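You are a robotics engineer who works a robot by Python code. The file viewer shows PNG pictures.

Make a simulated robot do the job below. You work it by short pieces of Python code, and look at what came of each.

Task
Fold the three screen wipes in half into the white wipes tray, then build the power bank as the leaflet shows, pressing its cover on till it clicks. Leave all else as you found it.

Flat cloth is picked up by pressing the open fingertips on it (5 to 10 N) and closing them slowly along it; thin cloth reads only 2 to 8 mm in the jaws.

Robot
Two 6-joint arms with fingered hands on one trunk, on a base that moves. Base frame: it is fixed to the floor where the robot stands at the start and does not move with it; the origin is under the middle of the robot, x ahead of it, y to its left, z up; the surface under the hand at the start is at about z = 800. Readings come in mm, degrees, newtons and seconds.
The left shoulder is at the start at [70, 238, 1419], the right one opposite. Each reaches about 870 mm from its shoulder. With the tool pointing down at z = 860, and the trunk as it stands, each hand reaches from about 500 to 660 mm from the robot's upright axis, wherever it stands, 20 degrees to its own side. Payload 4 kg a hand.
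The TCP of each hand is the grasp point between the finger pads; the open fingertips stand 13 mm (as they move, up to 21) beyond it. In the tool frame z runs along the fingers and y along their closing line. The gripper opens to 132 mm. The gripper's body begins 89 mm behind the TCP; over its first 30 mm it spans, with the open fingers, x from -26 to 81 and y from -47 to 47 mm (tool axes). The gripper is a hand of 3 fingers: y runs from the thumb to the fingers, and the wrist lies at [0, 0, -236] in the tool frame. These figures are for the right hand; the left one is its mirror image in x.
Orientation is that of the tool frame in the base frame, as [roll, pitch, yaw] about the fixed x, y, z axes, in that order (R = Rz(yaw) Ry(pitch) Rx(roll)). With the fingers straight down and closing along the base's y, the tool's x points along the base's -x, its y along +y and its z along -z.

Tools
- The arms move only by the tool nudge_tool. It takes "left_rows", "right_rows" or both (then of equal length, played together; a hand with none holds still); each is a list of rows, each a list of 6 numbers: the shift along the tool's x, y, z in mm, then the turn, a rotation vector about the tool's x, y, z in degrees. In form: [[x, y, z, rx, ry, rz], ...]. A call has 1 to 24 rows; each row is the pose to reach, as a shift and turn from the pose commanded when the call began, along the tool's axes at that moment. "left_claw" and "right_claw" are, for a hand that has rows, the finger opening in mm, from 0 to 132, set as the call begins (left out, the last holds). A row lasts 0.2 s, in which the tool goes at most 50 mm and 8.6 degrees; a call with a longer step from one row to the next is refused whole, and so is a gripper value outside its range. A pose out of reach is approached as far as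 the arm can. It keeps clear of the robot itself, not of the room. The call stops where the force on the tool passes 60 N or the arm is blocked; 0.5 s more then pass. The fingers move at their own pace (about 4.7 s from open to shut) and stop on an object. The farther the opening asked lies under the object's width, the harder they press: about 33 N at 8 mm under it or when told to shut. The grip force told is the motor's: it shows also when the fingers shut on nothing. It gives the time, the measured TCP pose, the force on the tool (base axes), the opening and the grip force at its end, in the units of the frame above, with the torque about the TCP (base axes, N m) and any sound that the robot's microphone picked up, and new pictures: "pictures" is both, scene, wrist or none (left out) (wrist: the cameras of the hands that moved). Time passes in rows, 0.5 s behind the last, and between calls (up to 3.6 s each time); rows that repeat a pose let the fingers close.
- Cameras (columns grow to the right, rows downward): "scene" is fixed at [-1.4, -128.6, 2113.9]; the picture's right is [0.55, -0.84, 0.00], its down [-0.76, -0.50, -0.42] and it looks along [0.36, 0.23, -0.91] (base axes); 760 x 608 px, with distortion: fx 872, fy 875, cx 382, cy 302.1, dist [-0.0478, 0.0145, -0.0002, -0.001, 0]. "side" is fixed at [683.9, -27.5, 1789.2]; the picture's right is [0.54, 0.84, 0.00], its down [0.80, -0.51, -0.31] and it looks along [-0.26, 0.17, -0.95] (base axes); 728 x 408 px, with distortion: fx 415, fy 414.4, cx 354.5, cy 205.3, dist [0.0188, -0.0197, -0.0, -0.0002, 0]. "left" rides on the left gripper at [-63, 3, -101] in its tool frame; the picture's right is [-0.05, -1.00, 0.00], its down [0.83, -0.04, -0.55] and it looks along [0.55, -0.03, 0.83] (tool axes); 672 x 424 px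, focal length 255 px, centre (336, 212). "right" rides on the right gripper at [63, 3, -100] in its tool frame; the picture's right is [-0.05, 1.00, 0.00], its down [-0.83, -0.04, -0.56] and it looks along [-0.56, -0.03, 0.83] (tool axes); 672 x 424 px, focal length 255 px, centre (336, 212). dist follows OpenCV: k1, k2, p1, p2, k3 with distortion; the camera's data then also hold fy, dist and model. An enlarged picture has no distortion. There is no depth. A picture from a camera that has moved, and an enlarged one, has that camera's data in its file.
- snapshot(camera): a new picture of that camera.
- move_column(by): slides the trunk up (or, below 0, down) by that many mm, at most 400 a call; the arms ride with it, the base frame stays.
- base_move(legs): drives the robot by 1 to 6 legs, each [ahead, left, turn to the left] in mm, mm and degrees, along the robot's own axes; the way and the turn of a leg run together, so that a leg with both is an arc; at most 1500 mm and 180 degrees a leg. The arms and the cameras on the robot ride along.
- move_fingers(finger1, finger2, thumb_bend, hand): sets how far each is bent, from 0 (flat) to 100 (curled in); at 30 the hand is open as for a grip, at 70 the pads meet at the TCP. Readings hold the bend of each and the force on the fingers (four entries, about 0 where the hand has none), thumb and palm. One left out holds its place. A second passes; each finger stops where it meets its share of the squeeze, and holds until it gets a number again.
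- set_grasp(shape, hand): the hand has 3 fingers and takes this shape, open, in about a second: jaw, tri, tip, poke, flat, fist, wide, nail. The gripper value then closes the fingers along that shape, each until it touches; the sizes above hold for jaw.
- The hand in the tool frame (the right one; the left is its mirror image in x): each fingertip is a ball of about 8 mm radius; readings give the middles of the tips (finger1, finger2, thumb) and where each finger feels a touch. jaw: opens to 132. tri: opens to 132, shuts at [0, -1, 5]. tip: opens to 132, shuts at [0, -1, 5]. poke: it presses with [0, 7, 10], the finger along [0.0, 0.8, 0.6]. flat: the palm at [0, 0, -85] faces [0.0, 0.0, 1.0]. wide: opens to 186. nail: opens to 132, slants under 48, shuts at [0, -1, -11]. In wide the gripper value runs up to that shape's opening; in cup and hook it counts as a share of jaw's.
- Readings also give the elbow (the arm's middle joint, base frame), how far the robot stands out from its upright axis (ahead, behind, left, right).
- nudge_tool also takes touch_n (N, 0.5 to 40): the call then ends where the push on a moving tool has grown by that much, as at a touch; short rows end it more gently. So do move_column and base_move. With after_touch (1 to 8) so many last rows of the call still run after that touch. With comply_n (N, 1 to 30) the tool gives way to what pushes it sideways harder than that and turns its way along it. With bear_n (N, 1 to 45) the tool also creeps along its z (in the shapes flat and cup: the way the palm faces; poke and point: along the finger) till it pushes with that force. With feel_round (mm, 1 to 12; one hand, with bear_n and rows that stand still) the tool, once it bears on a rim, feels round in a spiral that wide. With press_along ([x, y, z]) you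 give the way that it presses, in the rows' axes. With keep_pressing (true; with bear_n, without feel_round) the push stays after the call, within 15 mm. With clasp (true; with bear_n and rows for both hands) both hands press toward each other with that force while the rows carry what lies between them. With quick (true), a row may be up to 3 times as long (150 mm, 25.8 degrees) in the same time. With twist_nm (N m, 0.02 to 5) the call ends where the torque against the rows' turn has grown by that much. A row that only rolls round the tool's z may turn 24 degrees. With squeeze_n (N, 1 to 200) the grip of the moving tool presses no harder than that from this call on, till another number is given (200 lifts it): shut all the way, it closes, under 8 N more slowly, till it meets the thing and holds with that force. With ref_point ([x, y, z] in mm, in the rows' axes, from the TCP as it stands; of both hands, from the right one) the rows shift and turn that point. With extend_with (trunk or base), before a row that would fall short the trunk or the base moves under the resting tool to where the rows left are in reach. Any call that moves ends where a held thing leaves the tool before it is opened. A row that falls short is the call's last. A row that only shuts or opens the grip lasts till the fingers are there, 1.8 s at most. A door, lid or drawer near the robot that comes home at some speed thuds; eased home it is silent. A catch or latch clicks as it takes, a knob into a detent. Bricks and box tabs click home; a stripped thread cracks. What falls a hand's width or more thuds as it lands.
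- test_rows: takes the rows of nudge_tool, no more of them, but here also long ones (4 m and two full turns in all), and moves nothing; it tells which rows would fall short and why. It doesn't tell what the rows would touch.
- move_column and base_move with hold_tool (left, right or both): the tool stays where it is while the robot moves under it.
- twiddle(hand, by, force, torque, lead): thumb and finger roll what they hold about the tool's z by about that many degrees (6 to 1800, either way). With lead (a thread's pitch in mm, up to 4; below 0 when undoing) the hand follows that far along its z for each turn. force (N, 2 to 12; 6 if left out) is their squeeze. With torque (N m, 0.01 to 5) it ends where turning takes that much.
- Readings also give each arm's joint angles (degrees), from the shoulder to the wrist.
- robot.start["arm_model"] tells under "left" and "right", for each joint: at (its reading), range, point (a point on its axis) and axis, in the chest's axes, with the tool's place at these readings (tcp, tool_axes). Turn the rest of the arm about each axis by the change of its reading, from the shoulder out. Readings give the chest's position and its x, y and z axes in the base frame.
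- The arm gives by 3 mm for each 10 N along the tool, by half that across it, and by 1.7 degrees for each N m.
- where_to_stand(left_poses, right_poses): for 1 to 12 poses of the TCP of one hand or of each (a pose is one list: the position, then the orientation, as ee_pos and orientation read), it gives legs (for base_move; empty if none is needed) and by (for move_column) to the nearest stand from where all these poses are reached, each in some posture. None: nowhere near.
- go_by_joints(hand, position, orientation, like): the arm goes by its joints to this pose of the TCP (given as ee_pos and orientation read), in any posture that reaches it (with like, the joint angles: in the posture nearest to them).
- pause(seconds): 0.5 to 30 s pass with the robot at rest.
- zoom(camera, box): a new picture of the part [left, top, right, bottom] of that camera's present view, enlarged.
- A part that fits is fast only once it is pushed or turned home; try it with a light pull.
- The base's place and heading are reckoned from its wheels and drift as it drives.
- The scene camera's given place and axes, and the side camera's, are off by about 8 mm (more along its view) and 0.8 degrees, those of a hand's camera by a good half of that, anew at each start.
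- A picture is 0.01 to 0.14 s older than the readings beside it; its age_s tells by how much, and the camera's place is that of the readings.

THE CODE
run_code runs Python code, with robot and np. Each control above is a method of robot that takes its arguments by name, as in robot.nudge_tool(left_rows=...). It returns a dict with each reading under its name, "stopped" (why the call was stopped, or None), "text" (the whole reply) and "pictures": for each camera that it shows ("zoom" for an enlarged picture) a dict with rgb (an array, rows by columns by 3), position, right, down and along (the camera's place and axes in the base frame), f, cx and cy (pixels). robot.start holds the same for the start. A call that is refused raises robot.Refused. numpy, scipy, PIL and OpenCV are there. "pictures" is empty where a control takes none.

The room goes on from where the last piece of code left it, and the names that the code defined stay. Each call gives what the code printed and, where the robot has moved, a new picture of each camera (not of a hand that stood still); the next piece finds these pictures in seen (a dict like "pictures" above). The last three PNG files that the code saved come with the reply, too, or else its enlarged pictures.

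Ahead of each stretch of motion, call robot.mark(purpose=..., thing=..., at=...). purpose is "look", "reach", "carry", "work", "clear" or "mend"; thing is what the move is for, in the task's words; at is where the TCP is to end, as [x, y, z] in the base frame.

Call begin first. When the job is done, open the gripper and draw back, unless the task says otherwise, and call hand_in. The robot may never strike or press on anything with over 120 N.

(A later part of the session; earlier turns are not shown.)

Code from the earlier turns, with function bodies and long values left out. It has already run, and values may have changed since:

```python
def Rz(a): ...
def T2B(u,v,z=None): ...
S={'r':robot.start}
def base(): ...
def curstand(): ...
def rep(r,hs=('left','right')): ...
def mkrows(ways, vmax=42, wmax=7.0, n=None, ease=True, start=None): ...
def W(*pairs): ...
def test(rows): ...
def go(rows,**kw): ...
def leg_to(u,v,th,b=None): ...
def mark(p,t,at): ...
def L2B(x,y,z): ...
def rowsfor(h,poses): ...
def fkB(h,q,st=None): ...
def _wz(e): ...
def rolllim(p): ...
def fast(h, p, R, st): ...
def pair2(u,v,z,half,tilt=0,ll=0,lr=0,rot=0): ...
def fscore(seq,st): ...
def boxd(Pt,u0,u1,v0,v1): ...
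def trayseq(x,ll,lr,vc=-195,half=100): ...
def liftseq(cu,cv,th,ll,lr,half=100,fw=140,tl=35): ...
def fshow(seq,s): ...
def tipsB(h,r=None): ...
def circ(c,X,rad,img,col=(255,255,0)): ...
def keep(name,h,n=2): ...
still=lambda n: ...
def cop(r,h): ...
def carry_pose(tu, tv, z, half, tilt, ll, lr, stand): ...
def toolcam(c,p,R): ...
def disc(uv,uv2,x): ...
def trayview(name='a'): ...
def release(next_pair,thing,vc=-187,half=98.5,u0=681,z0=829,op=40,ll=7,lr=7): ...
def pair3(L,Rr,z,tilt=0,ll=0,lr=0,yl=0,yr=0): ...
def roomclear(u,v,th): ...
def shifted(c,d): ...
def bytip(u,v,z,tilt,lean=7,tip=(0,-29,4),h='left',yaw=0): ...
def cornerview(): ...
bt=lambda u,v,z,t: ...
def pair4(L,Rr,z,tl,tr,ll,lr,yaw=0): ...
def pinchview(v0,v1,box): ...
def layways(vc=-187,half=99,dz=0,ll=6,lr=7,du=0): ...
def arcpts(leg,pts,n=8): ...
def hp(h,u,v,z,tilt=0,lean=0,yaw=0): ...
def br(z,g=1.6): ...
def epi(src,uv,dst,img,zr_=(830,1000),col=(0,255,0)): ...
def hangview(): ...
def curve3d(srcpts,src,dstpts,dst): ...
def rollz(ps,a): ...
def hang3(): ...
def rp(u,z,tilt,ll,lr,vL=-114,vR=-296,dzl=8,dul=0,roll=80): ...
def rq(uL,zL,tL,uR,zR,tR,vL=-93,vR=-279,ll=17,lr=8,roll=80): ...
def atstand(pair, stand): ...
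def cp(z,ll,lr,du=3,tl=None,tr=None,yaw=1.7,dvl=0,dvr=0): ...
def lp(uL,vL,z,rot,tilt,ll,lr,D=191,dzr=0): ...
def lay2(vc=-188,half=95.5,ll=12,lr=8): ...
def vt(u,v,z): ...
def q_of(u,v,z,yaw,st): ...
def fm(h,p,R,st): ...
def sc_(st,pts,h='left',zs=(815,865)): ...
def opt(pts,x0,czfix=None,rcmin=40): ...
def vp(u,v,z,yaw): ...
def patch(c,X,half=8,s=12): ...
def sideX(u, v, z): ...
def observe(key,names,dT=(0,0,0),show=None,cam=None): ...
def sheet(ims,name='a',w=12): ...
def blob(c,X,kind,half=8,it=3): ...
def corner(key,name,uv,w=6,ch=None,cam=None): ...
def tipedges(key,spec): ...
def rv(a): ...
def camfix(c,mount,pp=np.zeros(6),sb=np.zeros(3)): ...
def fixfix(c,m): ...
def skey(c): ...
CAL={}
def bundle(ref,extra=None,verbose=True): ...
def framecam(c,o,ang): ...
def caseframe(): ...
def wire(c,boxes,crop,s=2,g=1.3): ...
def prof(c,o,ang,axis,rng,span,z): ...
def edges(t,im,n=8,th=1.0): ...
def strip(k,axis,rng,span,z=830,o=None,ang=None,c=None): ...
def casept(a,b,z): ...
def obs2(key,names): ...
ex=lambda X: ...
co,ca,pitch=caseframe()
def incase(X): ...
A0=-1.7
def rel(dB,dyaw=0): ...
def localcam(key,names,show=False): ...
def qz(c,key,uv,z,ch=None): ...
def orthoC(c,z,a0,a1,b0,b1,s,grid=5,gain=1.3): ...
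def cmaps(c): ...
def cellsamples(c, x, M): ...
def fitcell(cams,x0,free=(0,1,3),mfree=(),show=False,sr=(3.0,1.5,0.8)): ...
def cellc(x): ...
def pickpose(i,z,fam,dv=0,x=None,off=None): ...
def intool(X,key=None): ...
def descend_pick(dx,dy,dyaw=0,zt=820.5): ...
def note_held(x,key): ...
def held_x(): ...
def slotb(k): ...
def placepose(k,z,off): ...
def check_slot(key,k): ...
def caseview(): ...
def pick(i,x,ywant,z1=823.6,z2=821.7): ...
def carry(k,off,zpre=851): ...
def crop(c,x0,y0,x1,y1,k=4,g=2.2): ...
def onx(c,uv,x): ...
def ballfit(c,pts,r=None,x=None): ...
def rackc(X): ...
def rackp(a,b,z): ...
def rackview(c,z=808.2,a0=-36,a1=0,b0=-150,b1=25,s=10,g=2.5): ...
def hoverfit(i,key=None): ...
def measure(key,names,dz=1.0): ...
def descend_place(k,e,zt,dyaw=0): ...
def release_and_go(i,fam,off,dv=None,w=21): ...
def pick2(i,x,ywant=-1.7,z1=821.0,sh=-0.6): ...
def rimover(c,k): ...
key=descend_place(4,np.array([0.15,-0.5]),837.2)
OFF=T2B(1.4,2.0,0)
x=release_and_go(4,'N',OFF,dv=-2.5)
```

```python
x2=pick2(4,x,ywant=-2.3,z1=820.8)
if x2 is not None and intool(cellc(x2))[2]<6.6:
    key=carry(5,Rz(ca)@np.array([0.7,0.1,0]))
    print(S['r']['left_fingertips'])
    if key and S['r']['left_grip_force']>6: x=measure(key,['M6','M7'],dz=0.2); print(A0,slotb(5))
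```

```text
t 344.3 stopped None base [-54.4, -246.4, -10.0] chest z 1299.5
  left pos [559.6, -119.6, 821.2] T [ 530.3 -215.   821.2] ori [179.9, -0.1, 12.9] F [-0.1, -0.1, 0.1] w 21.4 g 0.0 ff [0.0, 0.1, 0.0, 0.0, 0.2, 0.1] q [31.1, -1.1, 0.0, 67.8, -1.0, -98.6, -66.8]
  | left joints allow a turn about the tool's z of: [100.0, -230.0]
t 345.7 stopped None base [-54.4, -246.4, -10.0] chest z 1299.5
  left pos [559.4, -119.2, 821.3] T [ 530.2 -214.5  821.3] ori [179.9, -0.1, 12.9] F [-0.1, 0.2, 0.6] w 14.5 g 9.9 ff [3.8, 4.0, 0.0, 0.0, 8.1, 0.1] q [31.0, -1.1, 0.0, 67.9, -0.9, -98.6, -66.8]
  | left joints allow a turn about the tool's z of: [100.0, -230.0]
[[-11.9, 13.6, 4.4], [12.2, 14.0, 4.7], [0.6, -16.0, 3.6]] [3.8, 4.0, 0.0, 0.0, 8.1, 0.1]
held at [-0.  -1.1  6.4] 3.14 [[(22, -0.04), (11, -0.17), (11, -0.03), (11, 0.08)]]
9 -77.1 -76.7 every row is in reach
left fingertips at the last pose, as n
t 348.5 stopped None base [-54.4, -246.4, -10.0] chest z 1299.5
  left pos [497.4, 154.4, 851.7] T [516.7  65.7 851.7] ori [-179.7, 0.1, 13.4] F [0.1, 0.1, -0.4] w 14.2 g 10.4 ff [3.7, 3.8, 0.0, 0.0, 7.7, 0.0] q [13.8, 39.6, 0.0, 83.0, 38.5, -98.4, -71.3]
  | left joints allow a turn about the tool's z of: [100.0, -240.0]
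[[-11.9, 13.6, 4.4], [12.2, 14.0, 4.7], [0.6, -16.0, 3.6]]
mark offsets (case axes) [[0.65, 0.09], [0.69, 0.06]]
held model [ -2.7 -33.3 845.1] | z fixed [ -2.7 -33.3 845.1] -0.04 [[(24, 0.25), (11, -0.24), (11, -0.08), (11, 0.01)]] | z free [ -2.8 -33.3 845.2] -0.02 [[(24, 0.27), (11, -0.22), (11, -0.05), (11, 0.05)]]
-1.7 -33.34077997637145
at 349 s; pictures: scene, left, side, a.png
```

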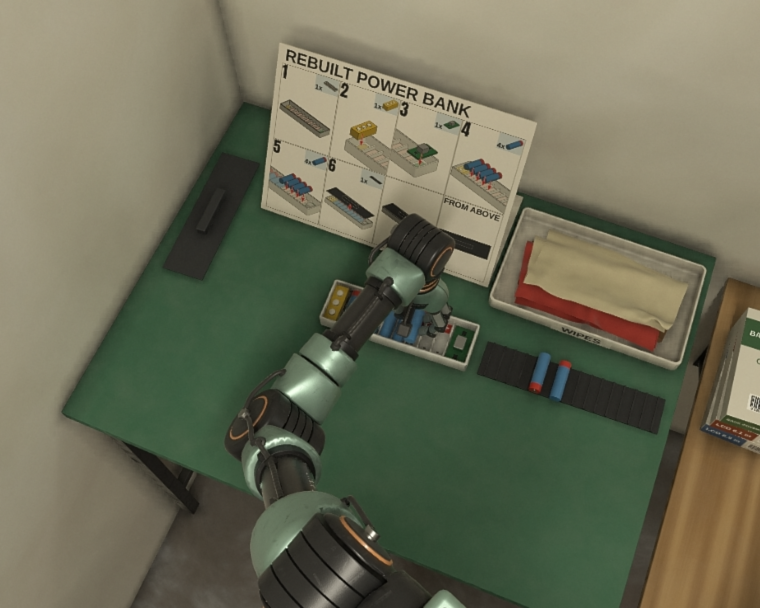

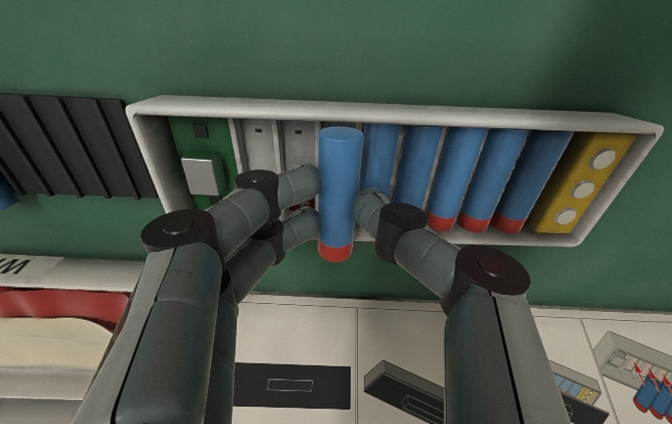

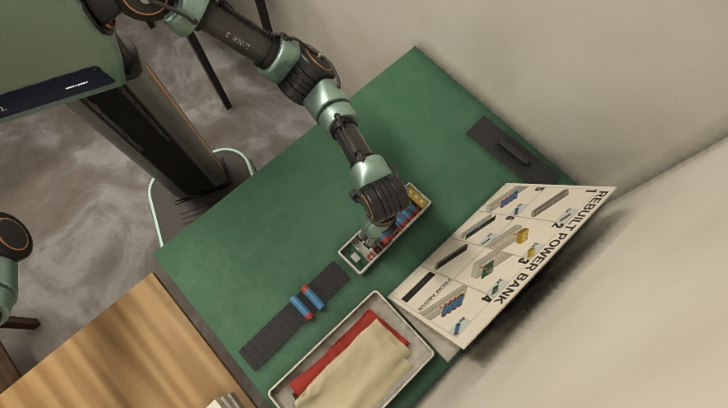

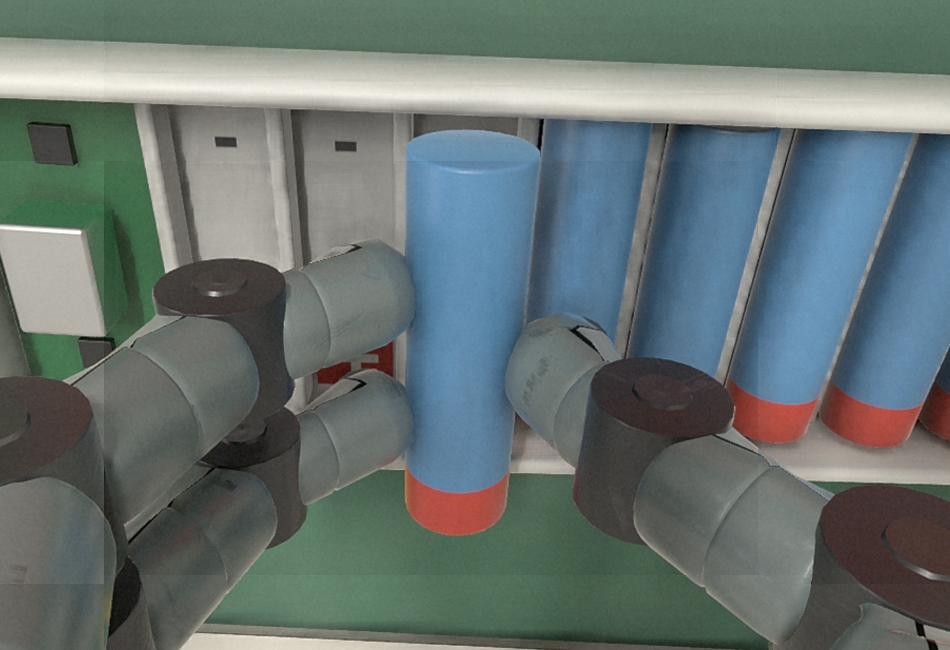

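```python
key=descend_place(5,np.array([0.8,0.0]),837.0)
x=measure(key,['M6','M7'],dz=0.2); print(A0,slotb(5))
```

```text
corr [0.8 0. ] 0 14.700000000000045
t 349.9 stopped None base [-54.4, -246.4, -10.0] chest z 1299.5
  left pos [498.8, 153.9, 837.4] T [517.9  64.9 837.4] ori [-179.8, 0.1, 13.4] F [0.1, -0.2, -0.3] w 14.2 g 9.6 ff [3.7, 3.9, 0.1, 0.0, 7.7, 0.1] q [13.9, 38.3, 0.0, 80.9, 37.0, -96.7, -72.5]
  | left joints allow a turn about the tool's z of: [100.0, -240.0]
mark offsets (case axes) [[0.61, 0.03], [0.64, -0.02]]
held model [ -1.4 -34.1 830.8] | z fixed [ -1.3 -33.9 830.8] -0.31 [[(24, 0.13), (11, -0.11), (3, 0.09), (11, 0.14)]] | z free [  0.4 -33.9 829. ] -0.43 [[(24, 0.01), (11, -0.06), (10, 0.0), (11, 0.08)]]
-1.7 -33.34077997637145
at 350 s; pictures: scene, left, side, a.png
```

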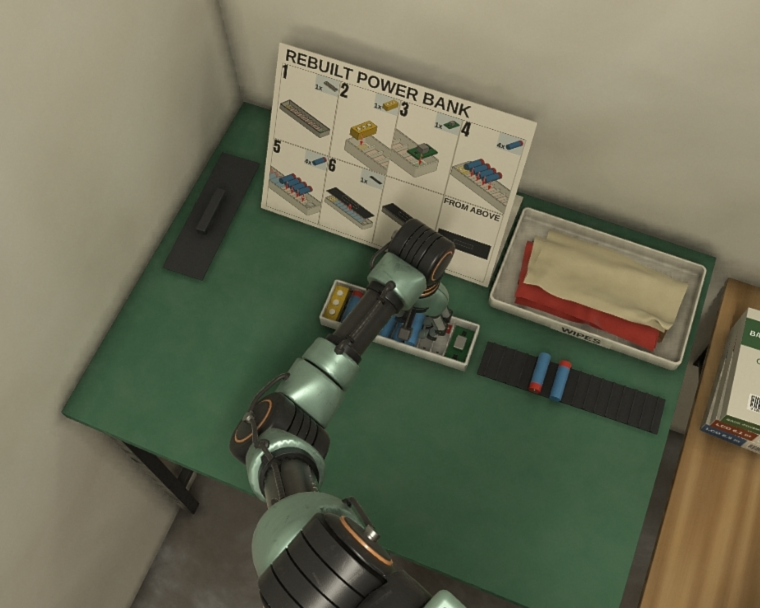

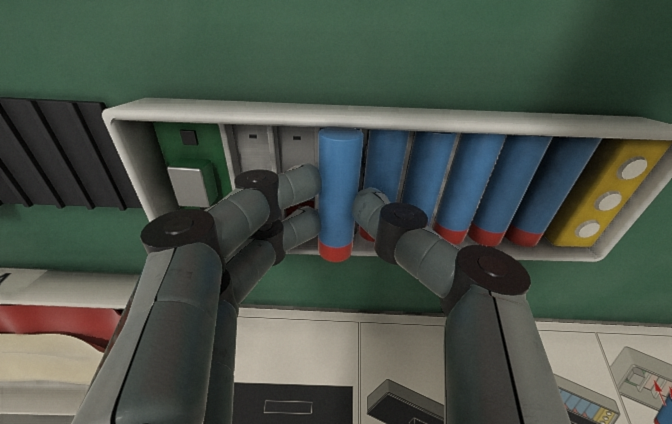

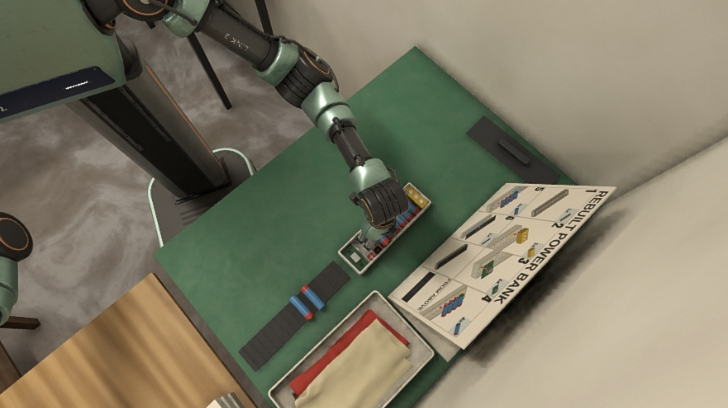

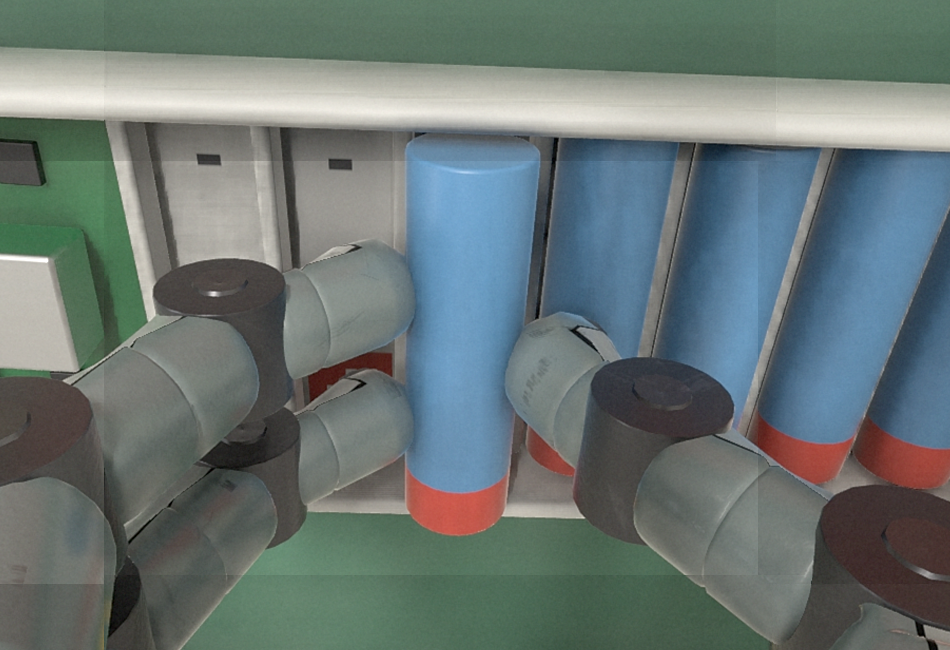

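```python
OFF=T2B(1.4,1.8,0)
x=release_and_go(3,'N',OFF,dv=-2.4)
```

```text
t 351.1 stopped None base [-54.4, -246.4, -10.0] chest z 1299.5
  left pos [498.5, 153.9, 837.6] T [517.7  65.  837.6] ori [-179.7, 0.1, 13.4] F [0.0, -0.1, 0.4] w 20.5 g 0.0 ff [0.0, 0.0, 0.0, 0.0, 0.0, 0.0] q [13.9, 38.3, 0.0, 80.9, 37.0, -96.7, -72.5]
  | left joints allow a turn about the tool's z of: [100.0, -240.0]
8
t 353.9 stopped None base [-54.4, -246.4, -10.0] chest z 1299.5
  left pos [551.7, -84.3, 840.5] T [ 528.7 -178.8  840.5] ori [179.8, -0.1, 13.4] F [-0.2, 0.1, 0.0] w 20.8 g 0.1 ff [0.1, 0.0, 0.0, 0.0, 0.0, 0.1] q [28.7, 3.3, 0.0, 75.0, 3.1, -103.3, -67.6]
  | left joints allow a turn about the tool's z of: [100.0, -240.0]
rack a 2.5 b in groove 1.2 yaw 0.13 [[(32, -0.14), (11, -0.22), (11, -0.05), (11, 0.07)]] in tool [-0.3 -2.7 25.6]
at 354 s; pictures: scene, left, side, a.png, c.png
```

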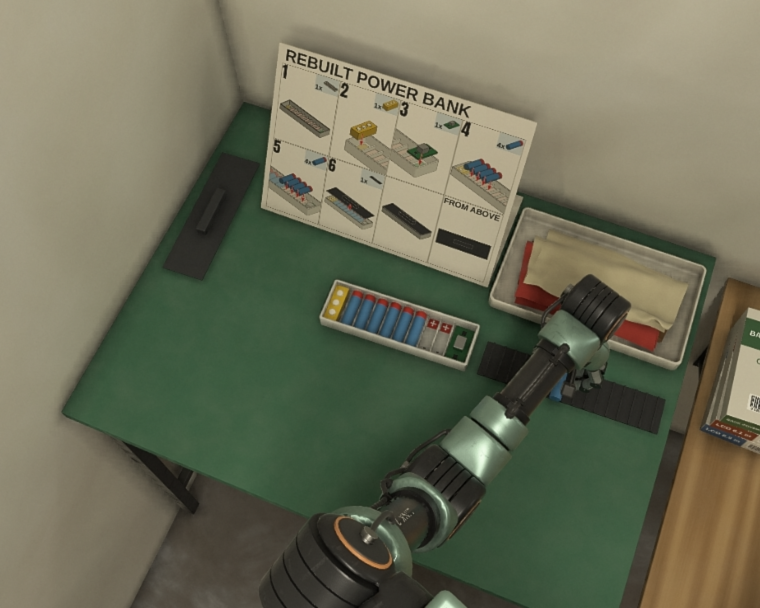

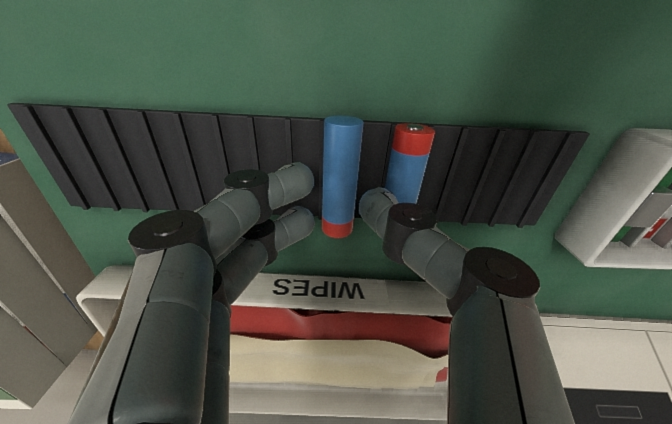

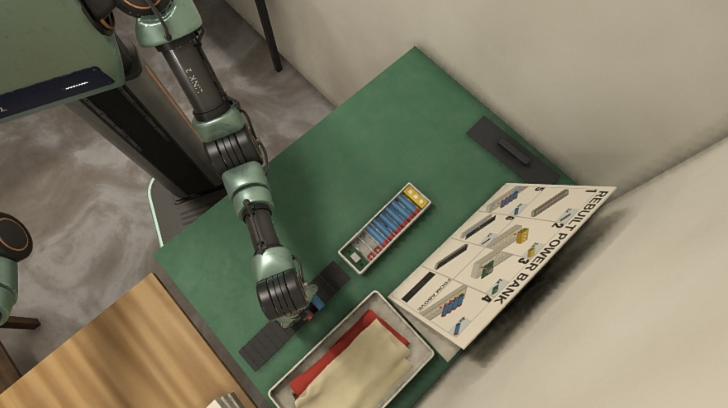

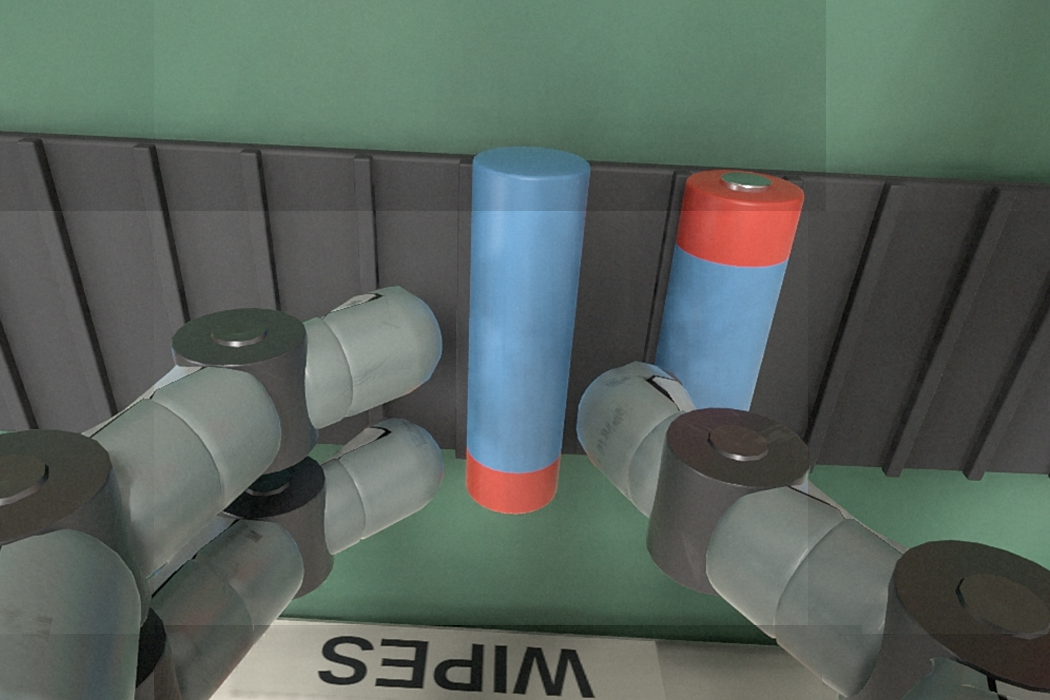

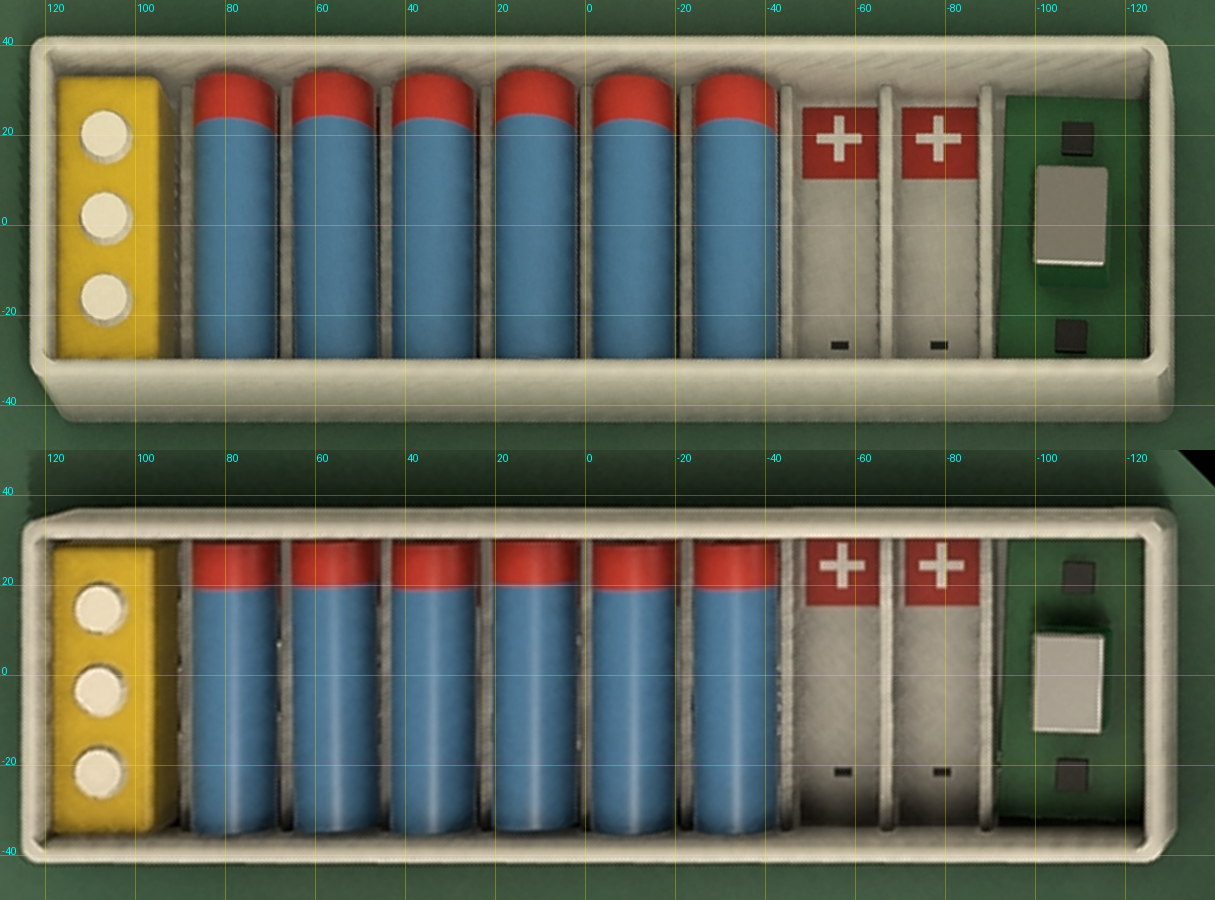

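```python
x2=pick2(3,x,ywant=-2.7,z1=820.7)
if x2 is not None and intool(cellc(x2))[2]<6.6:
    key=carry(6,Rz(ca)@np.array([0.8,0.1,0]))
    print(S['r']['left_fingertips'])
    if key and S['r']['left_grip_force']>6: x=measure(key,['M7'],dz=0.2); print(A0,slotb(6))
```

```text
t 355.4 stopped None base [-54.4, -246.4, -10.0] chest z 1299.5
  left pos [550.9, -84.5, 821.3] T [ 527.9 -178.9  821.3] ori [179.8, -0.1, 13.4] F [-0.1, 0.0, 0.4] w 20.8 g 0.0 ff [0.0, 0.0, 0.1, 0.0, 0.3, 0.1] q [28.1, 3.1, 0.0, 72.5, 3.0, -100.2, -67.7]
  | left joints allow a turn about the tool's z of: [100.0, -240.0]
t 356.5 stopped None base [-54.4, -246.4, -10.0] chest z 1299.5
  left pos [550.8, -83.3, 820.6] T [ 528.  -177.7  820.6] ori [179.7, -0.1, 13.4] F [0.3, -0.3, 1.7] w 14.5 g 10.2 ff [4.7, 5.1, 0.0, 0.0, 9.5, 0.0] q [28.0, 3.3, 0.0, 72.4, 3.1, -100.0, -67.7]
  | left joints allow a turn about the tool's z of: [100.0, -240.0]
[[-12.6, 14.0, 5.2], [12.0, 14.3, 4.5], [-0.2, -16.1, 3.4]] [4.7, 5.1, 0.0, 0.0, 9.5, 0.0]
held at [ 0.7 -1.3  5.7] 3.4 [[(23, -0.07), (11, -0.19), (11, -0.04), (11, 0.05)]]
7 -76.6 -76.4 every row is in reach
left fingertips at the last pose, as n
t 358.9 stopped None base [-54.4, -246.4, -10.0] chest z 1299.5
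  left pos [503.6, 132.4, 852.2] T [518.9  42.9 852.2] ori [-179.9, 0.0, 13.4] F [-0.1, -0.3, -0.2] w 13.9 g 10.2 ff [4.3, 4.6, 0.0, 0.1, 8.6, 0.1] q [15.4, 36.3, 0.0, 83.7, 35.3, -100.2, -70.6]
  | left joints allow a turn about the tool's z of: [100.0, -240.0]
[[-12.6, 14.0, 5.2], [12.0, 14.3, 4.5], [-0.2, -16.1, 3.4]]
mark offsets (case axes) [[0.97, -0.03]]
held model [ -1.3 -55.9 846.3] | z fixed [ -1.3 -56.2 846.3] -0.12 [[(22, 0.32), (11, -0.15), (11, -0.01), (11, 0.11)]] | z free [ -1.2 -56.2 846.2] -0.13 [[(23, 0.27), (11, -0.19), (11, -0.04), (11, 0.06)]]
-1.7 -55.567966627285756
at 359 s; pictures: scene, left, side, a.png
```

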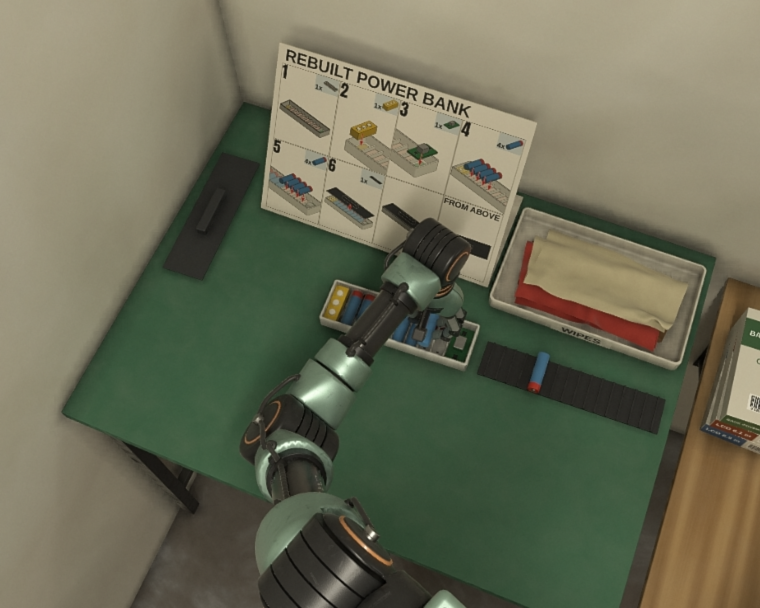

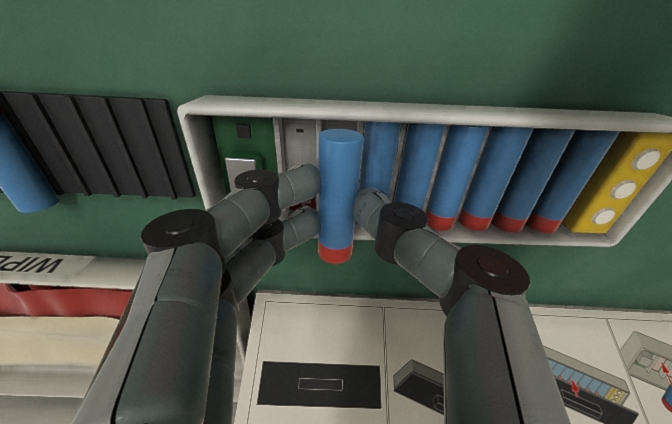

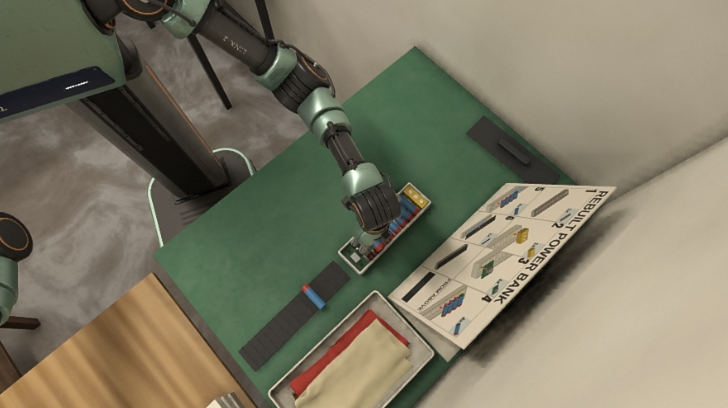

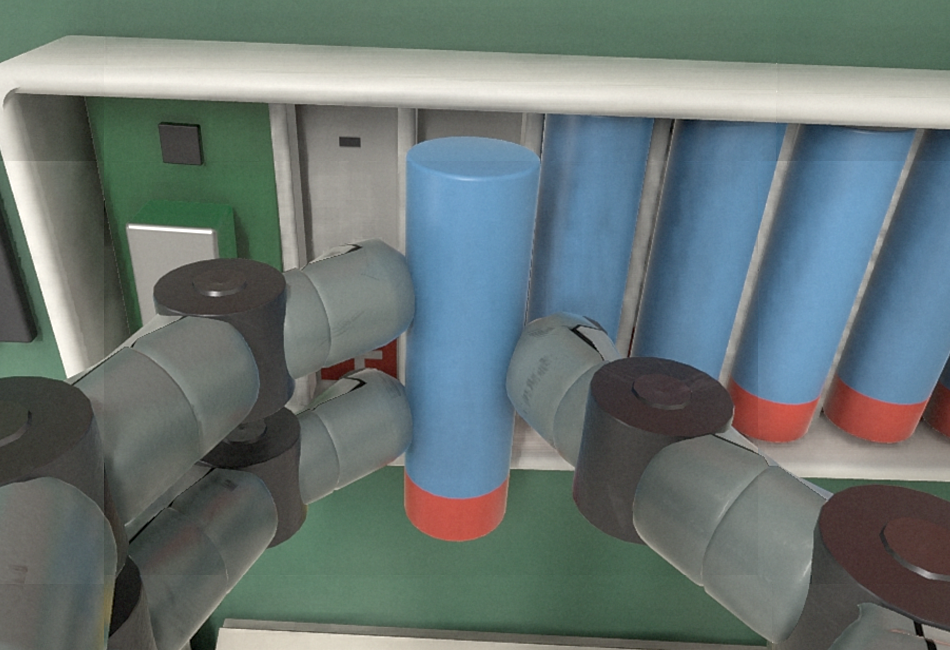

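```python
key=descend_place(6,np.array([-0.15,0.5]),837.0)
x=measure(key,['M7'],dz=0.2); print(A0,slotb(6))
```

```text
corr [-0.1  0.5] 0 15.200000000000045
t 360.3 stopped None base [-54.4, -246.4, -10.0] chest z 1299.5
  left pos [503.7, 132.4, 836.9] T [519.   42.9 836.9] ori [-179.9, 0.1, 13.4] F [-0.1, -0.2, -0.3] w 13.9 g 10.3 ff [4.3, 4.5, 0.0, 0.0, 8.7, 0.0] q [15.2, 35.2, 0.0, 81.6, 34.1, -98.2, -71.7]
  | left joints allow a turn about the tool's z of: [100.0, -240.0]
mark offsets (case axes) [[0.83, 0.09]]
held model [ -1.1 -56.1 831. ] | z fixed [ -1.2 -56.1 831. ] -0.6 [[(25, 0.23), (11, -0.1), (2, 0.15), (11, 0.14)]] | z free [  1.  -56.  828.7] -0.57 [[(26, -0.04), (11, -0.03), (6, 0.01), (11, 0.04)]]
-1.7 -55.567966627285756
at 360 s; pictures: scene, left, side, a.png
```

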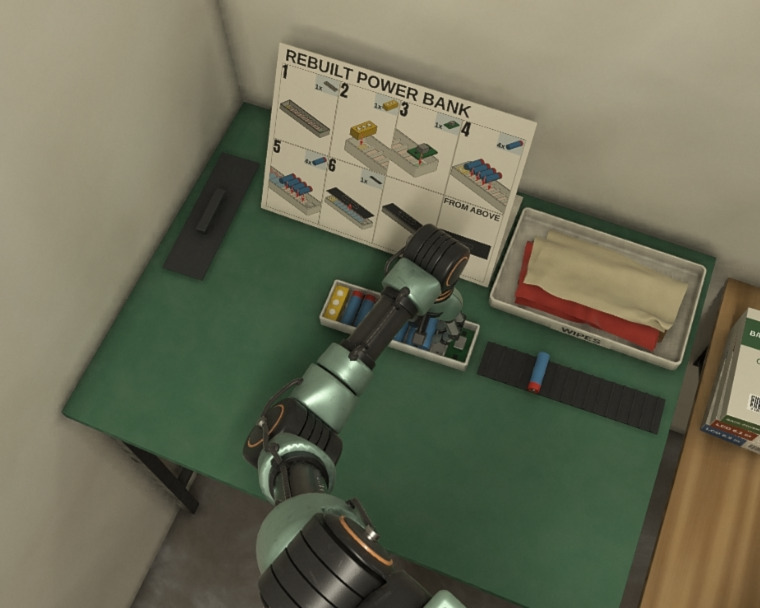

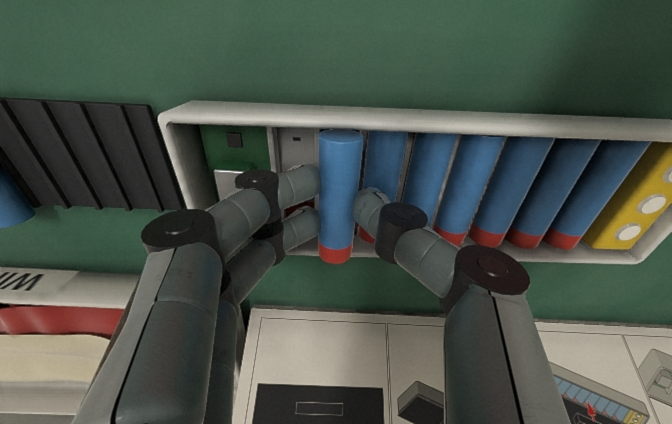

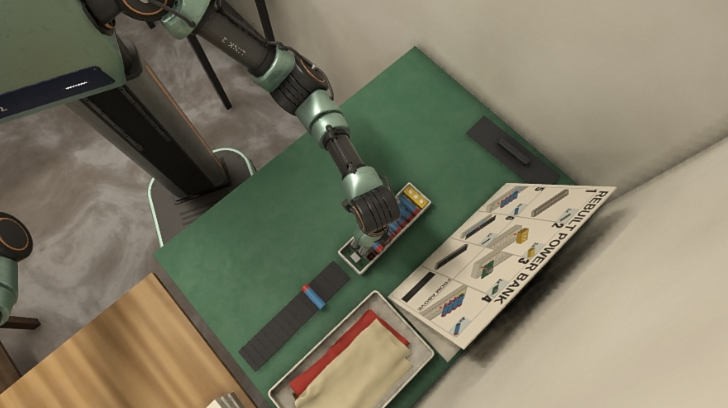

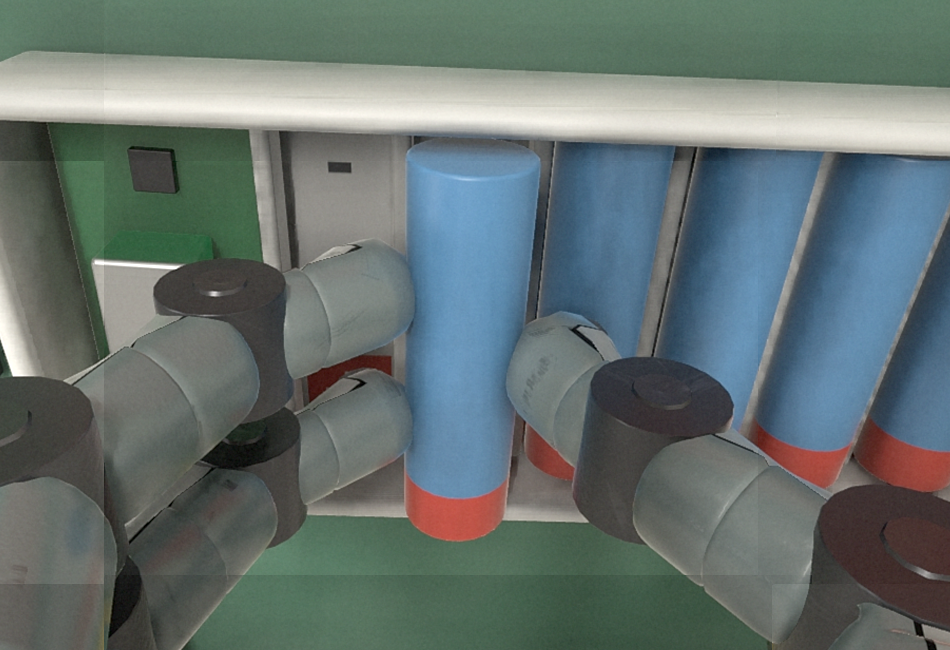

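```python
OFF=T2B(1.2,2.0,0)
x=release_and_go(2,'N',OFF,dv=-1.0)
print({k:incase(CAL['X'][k]).round(1).tolist() for k in ('B','BNL','BNR','L0','L1','L2')})
```

```text
t 361.5 stopped None base [-54.4, -246.4, -10.0] chest z 1299.5
  left pos [503.8, 132.5, 837.5] T [519.2  43.  837.5] ori [-179.9, 0.0, 13.4] F [-0.1, -0.1, 0.1] w 20.5 g 0.1 ff [0.0, 0.1, 0.1, 0.1, 0.0, 0.0] q [15.2, 35.2, 0.0, 81.7, 34.1, -98.2, -71.6]
  | left joints allow a turn about the tool's z of: [100.0, -240.0]
6
t 363.3 stopped None base [-54.4, -246.4, -10.0] chest z 1299.5
  left pos [541.2, -48.1, 840.1] T [ 524.6 -141.3  840.1] ori [-179.9, 0.1, 12.9] F [0.0, -0.1, 0.2] w 20.5 g 0.1 ff [0.0, 0.0, 0.0, 0.0, 0.0, 0.0] q [26.0, 8.0, 0.0, 78.6, 7.3, -104.6, -68.9]
  | left joints allow a turn about the tool's z of: [100.0, -240.0]
rack a 3.3 b in groove 1.1 yaw -0.12 [[(32, -0.12), (11, -0.1), (11, -0.25), (0, None)]] in tool [ 2.6 -0.8 25.2]
{'B': [15.6, 171.0, 818.2], 'BNL': [-26.7, -96.3, 806.0], 'BNR': [-26.7, -120.2, 806.0], 'L0': [83.0, -51.3, 821.3], 'L1': [80.7, -69.2, 821.3], 'L2': [78.4, -87.0, 821.2]}
at 363 s; pictures: scene, left, side, a.png, c.png
```

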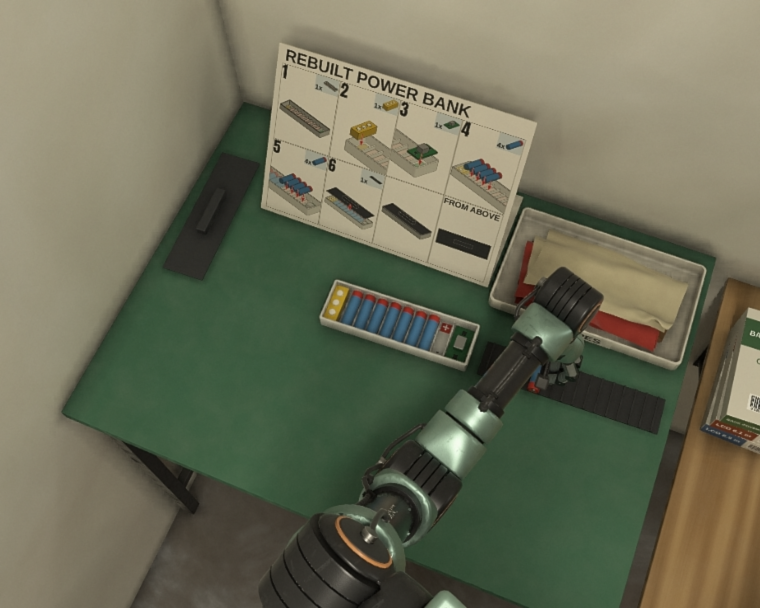

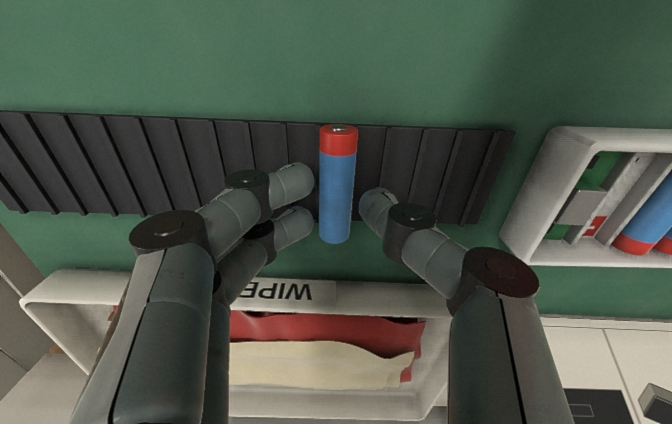

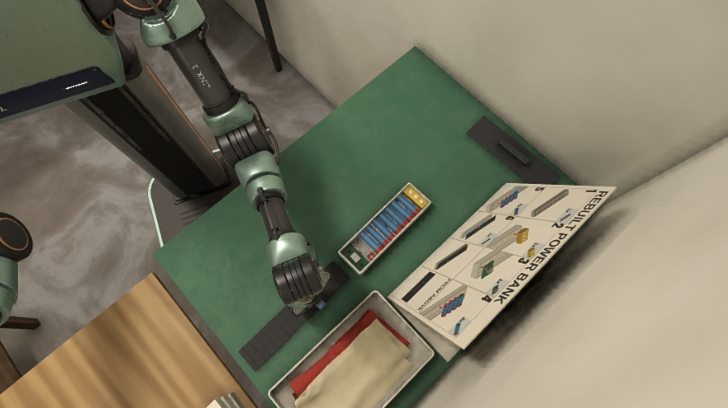

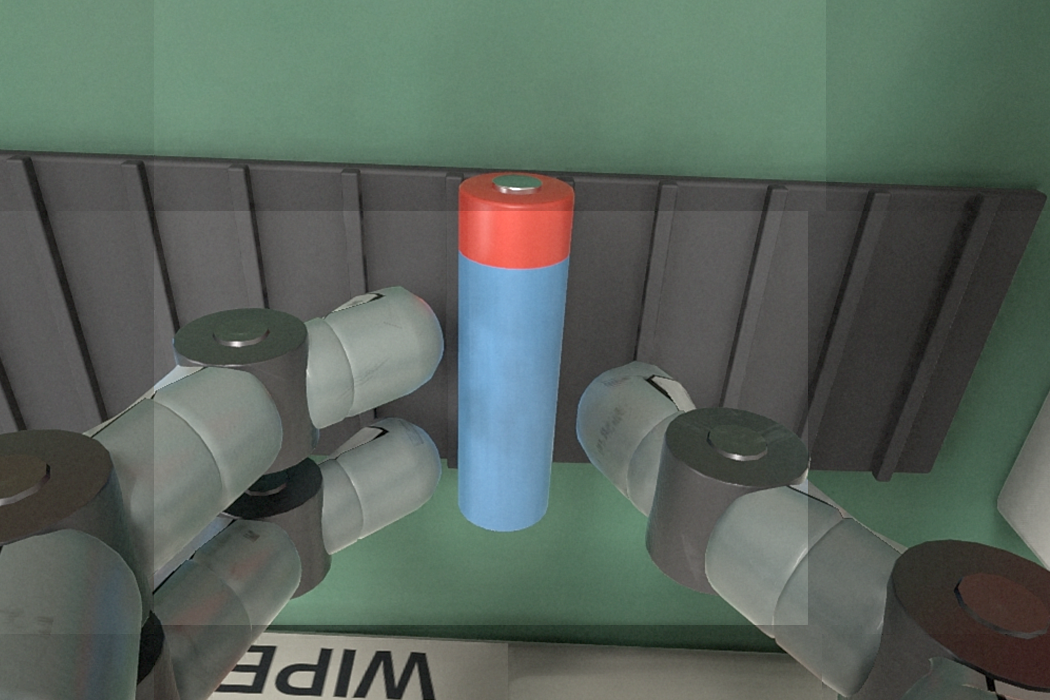

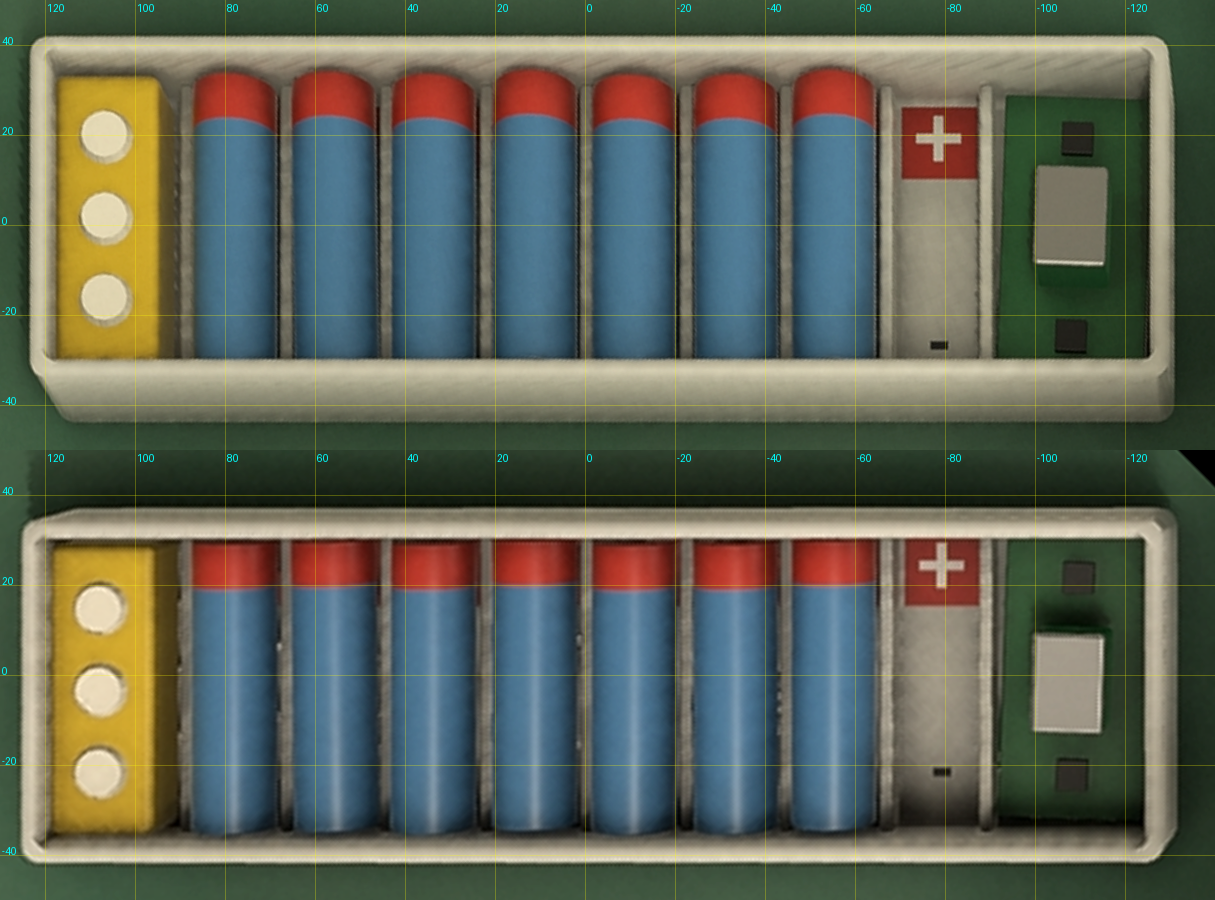

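```python
x2=pick2(2,x,ywant=-1.0,z1=820.8,sh=0)
if x2 is not None and intool(cellc(x2))[2]<6.6:
    key=carry(7,Rz(ca)@np.array([0.9,-1.9,0]))
    print(S['r']['left_fingertips'])
```

```text
t 364.8 stopped None base [-54.4, -246.4, -10.0] chest z 1299.5
  left pos [544.1, -47.8, 821.0] T [ 527.5 -141.6  821. ] ori [-179.9, 0.1, 12.9] F [0.0, -0.2, 0.2] w 20.5 g 0.1 ff [0.0, 0.1, 0.0, 0.1, 0.0, 0.1] q [26.0, 7.7, 0.0, 75.0, 7.0, -101.1, -69.3]
  | left joints allow a turn about the tool's z of: [100.0, -240.0]
t 366.0 stopped None base [-54.4, -246.4, -10.0] chest z 1299.5
  left pos [544.4, -48.2, 820.7] T [ 527.8 -142.   820.7] ori [-179.9, 0.1, 12.9] F [0.0, -0.1, 0.1] w 15.8 g 10.3 ff [3.7, 4.2, 0.0, 0.0, 7.6, 0.1] q [26.1, 7.7, 0.0, 74.9, 6.9, -101.1, -69.3]
  | left joints allow a turn about the tool's z of: [100.0, -240.0]
[[-11.4, 14.6, 4.2], [11.9, 15.0, 3.6], [0.0, -14.7, 2.6]] [3.7, 4.2, 0.0, 0.0, 7.6, 0.1]
held at [-0.7 -1.   5.8] 183.37 [[(25, -0.09), (11, -0.07), (11, -0.86), (0, None)]]
24 -77.1 103.1 every row is in reach
left fingertips at the last pose, as n
t 371.3 stopped None base [-54.4, -246.4, -10.0] chest z 1299.5
  left pos [508.0, 111.7, 851.2] T [519.7  21.8 851.2] ori [-179.9, -0.1, -166.6] F [0.0, 0.0, -0.2] w 15.8 g 10.0 ff [3.8, 4.2, 0.0, 0.0, 7.7, 0.0] q [16.6, 33.1, 0.0, 84.0, 32.4, -101.5, 109.9]
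  | left joints allow a turn about the tool's z of: [280.0, -60.0]
[[-11.4, 14.6, 4.2], [11.9, 15.0, 3.6], [0.0, -14.7, 2.6]]
at 371 s; pictures: scene, left, side, a.png
```

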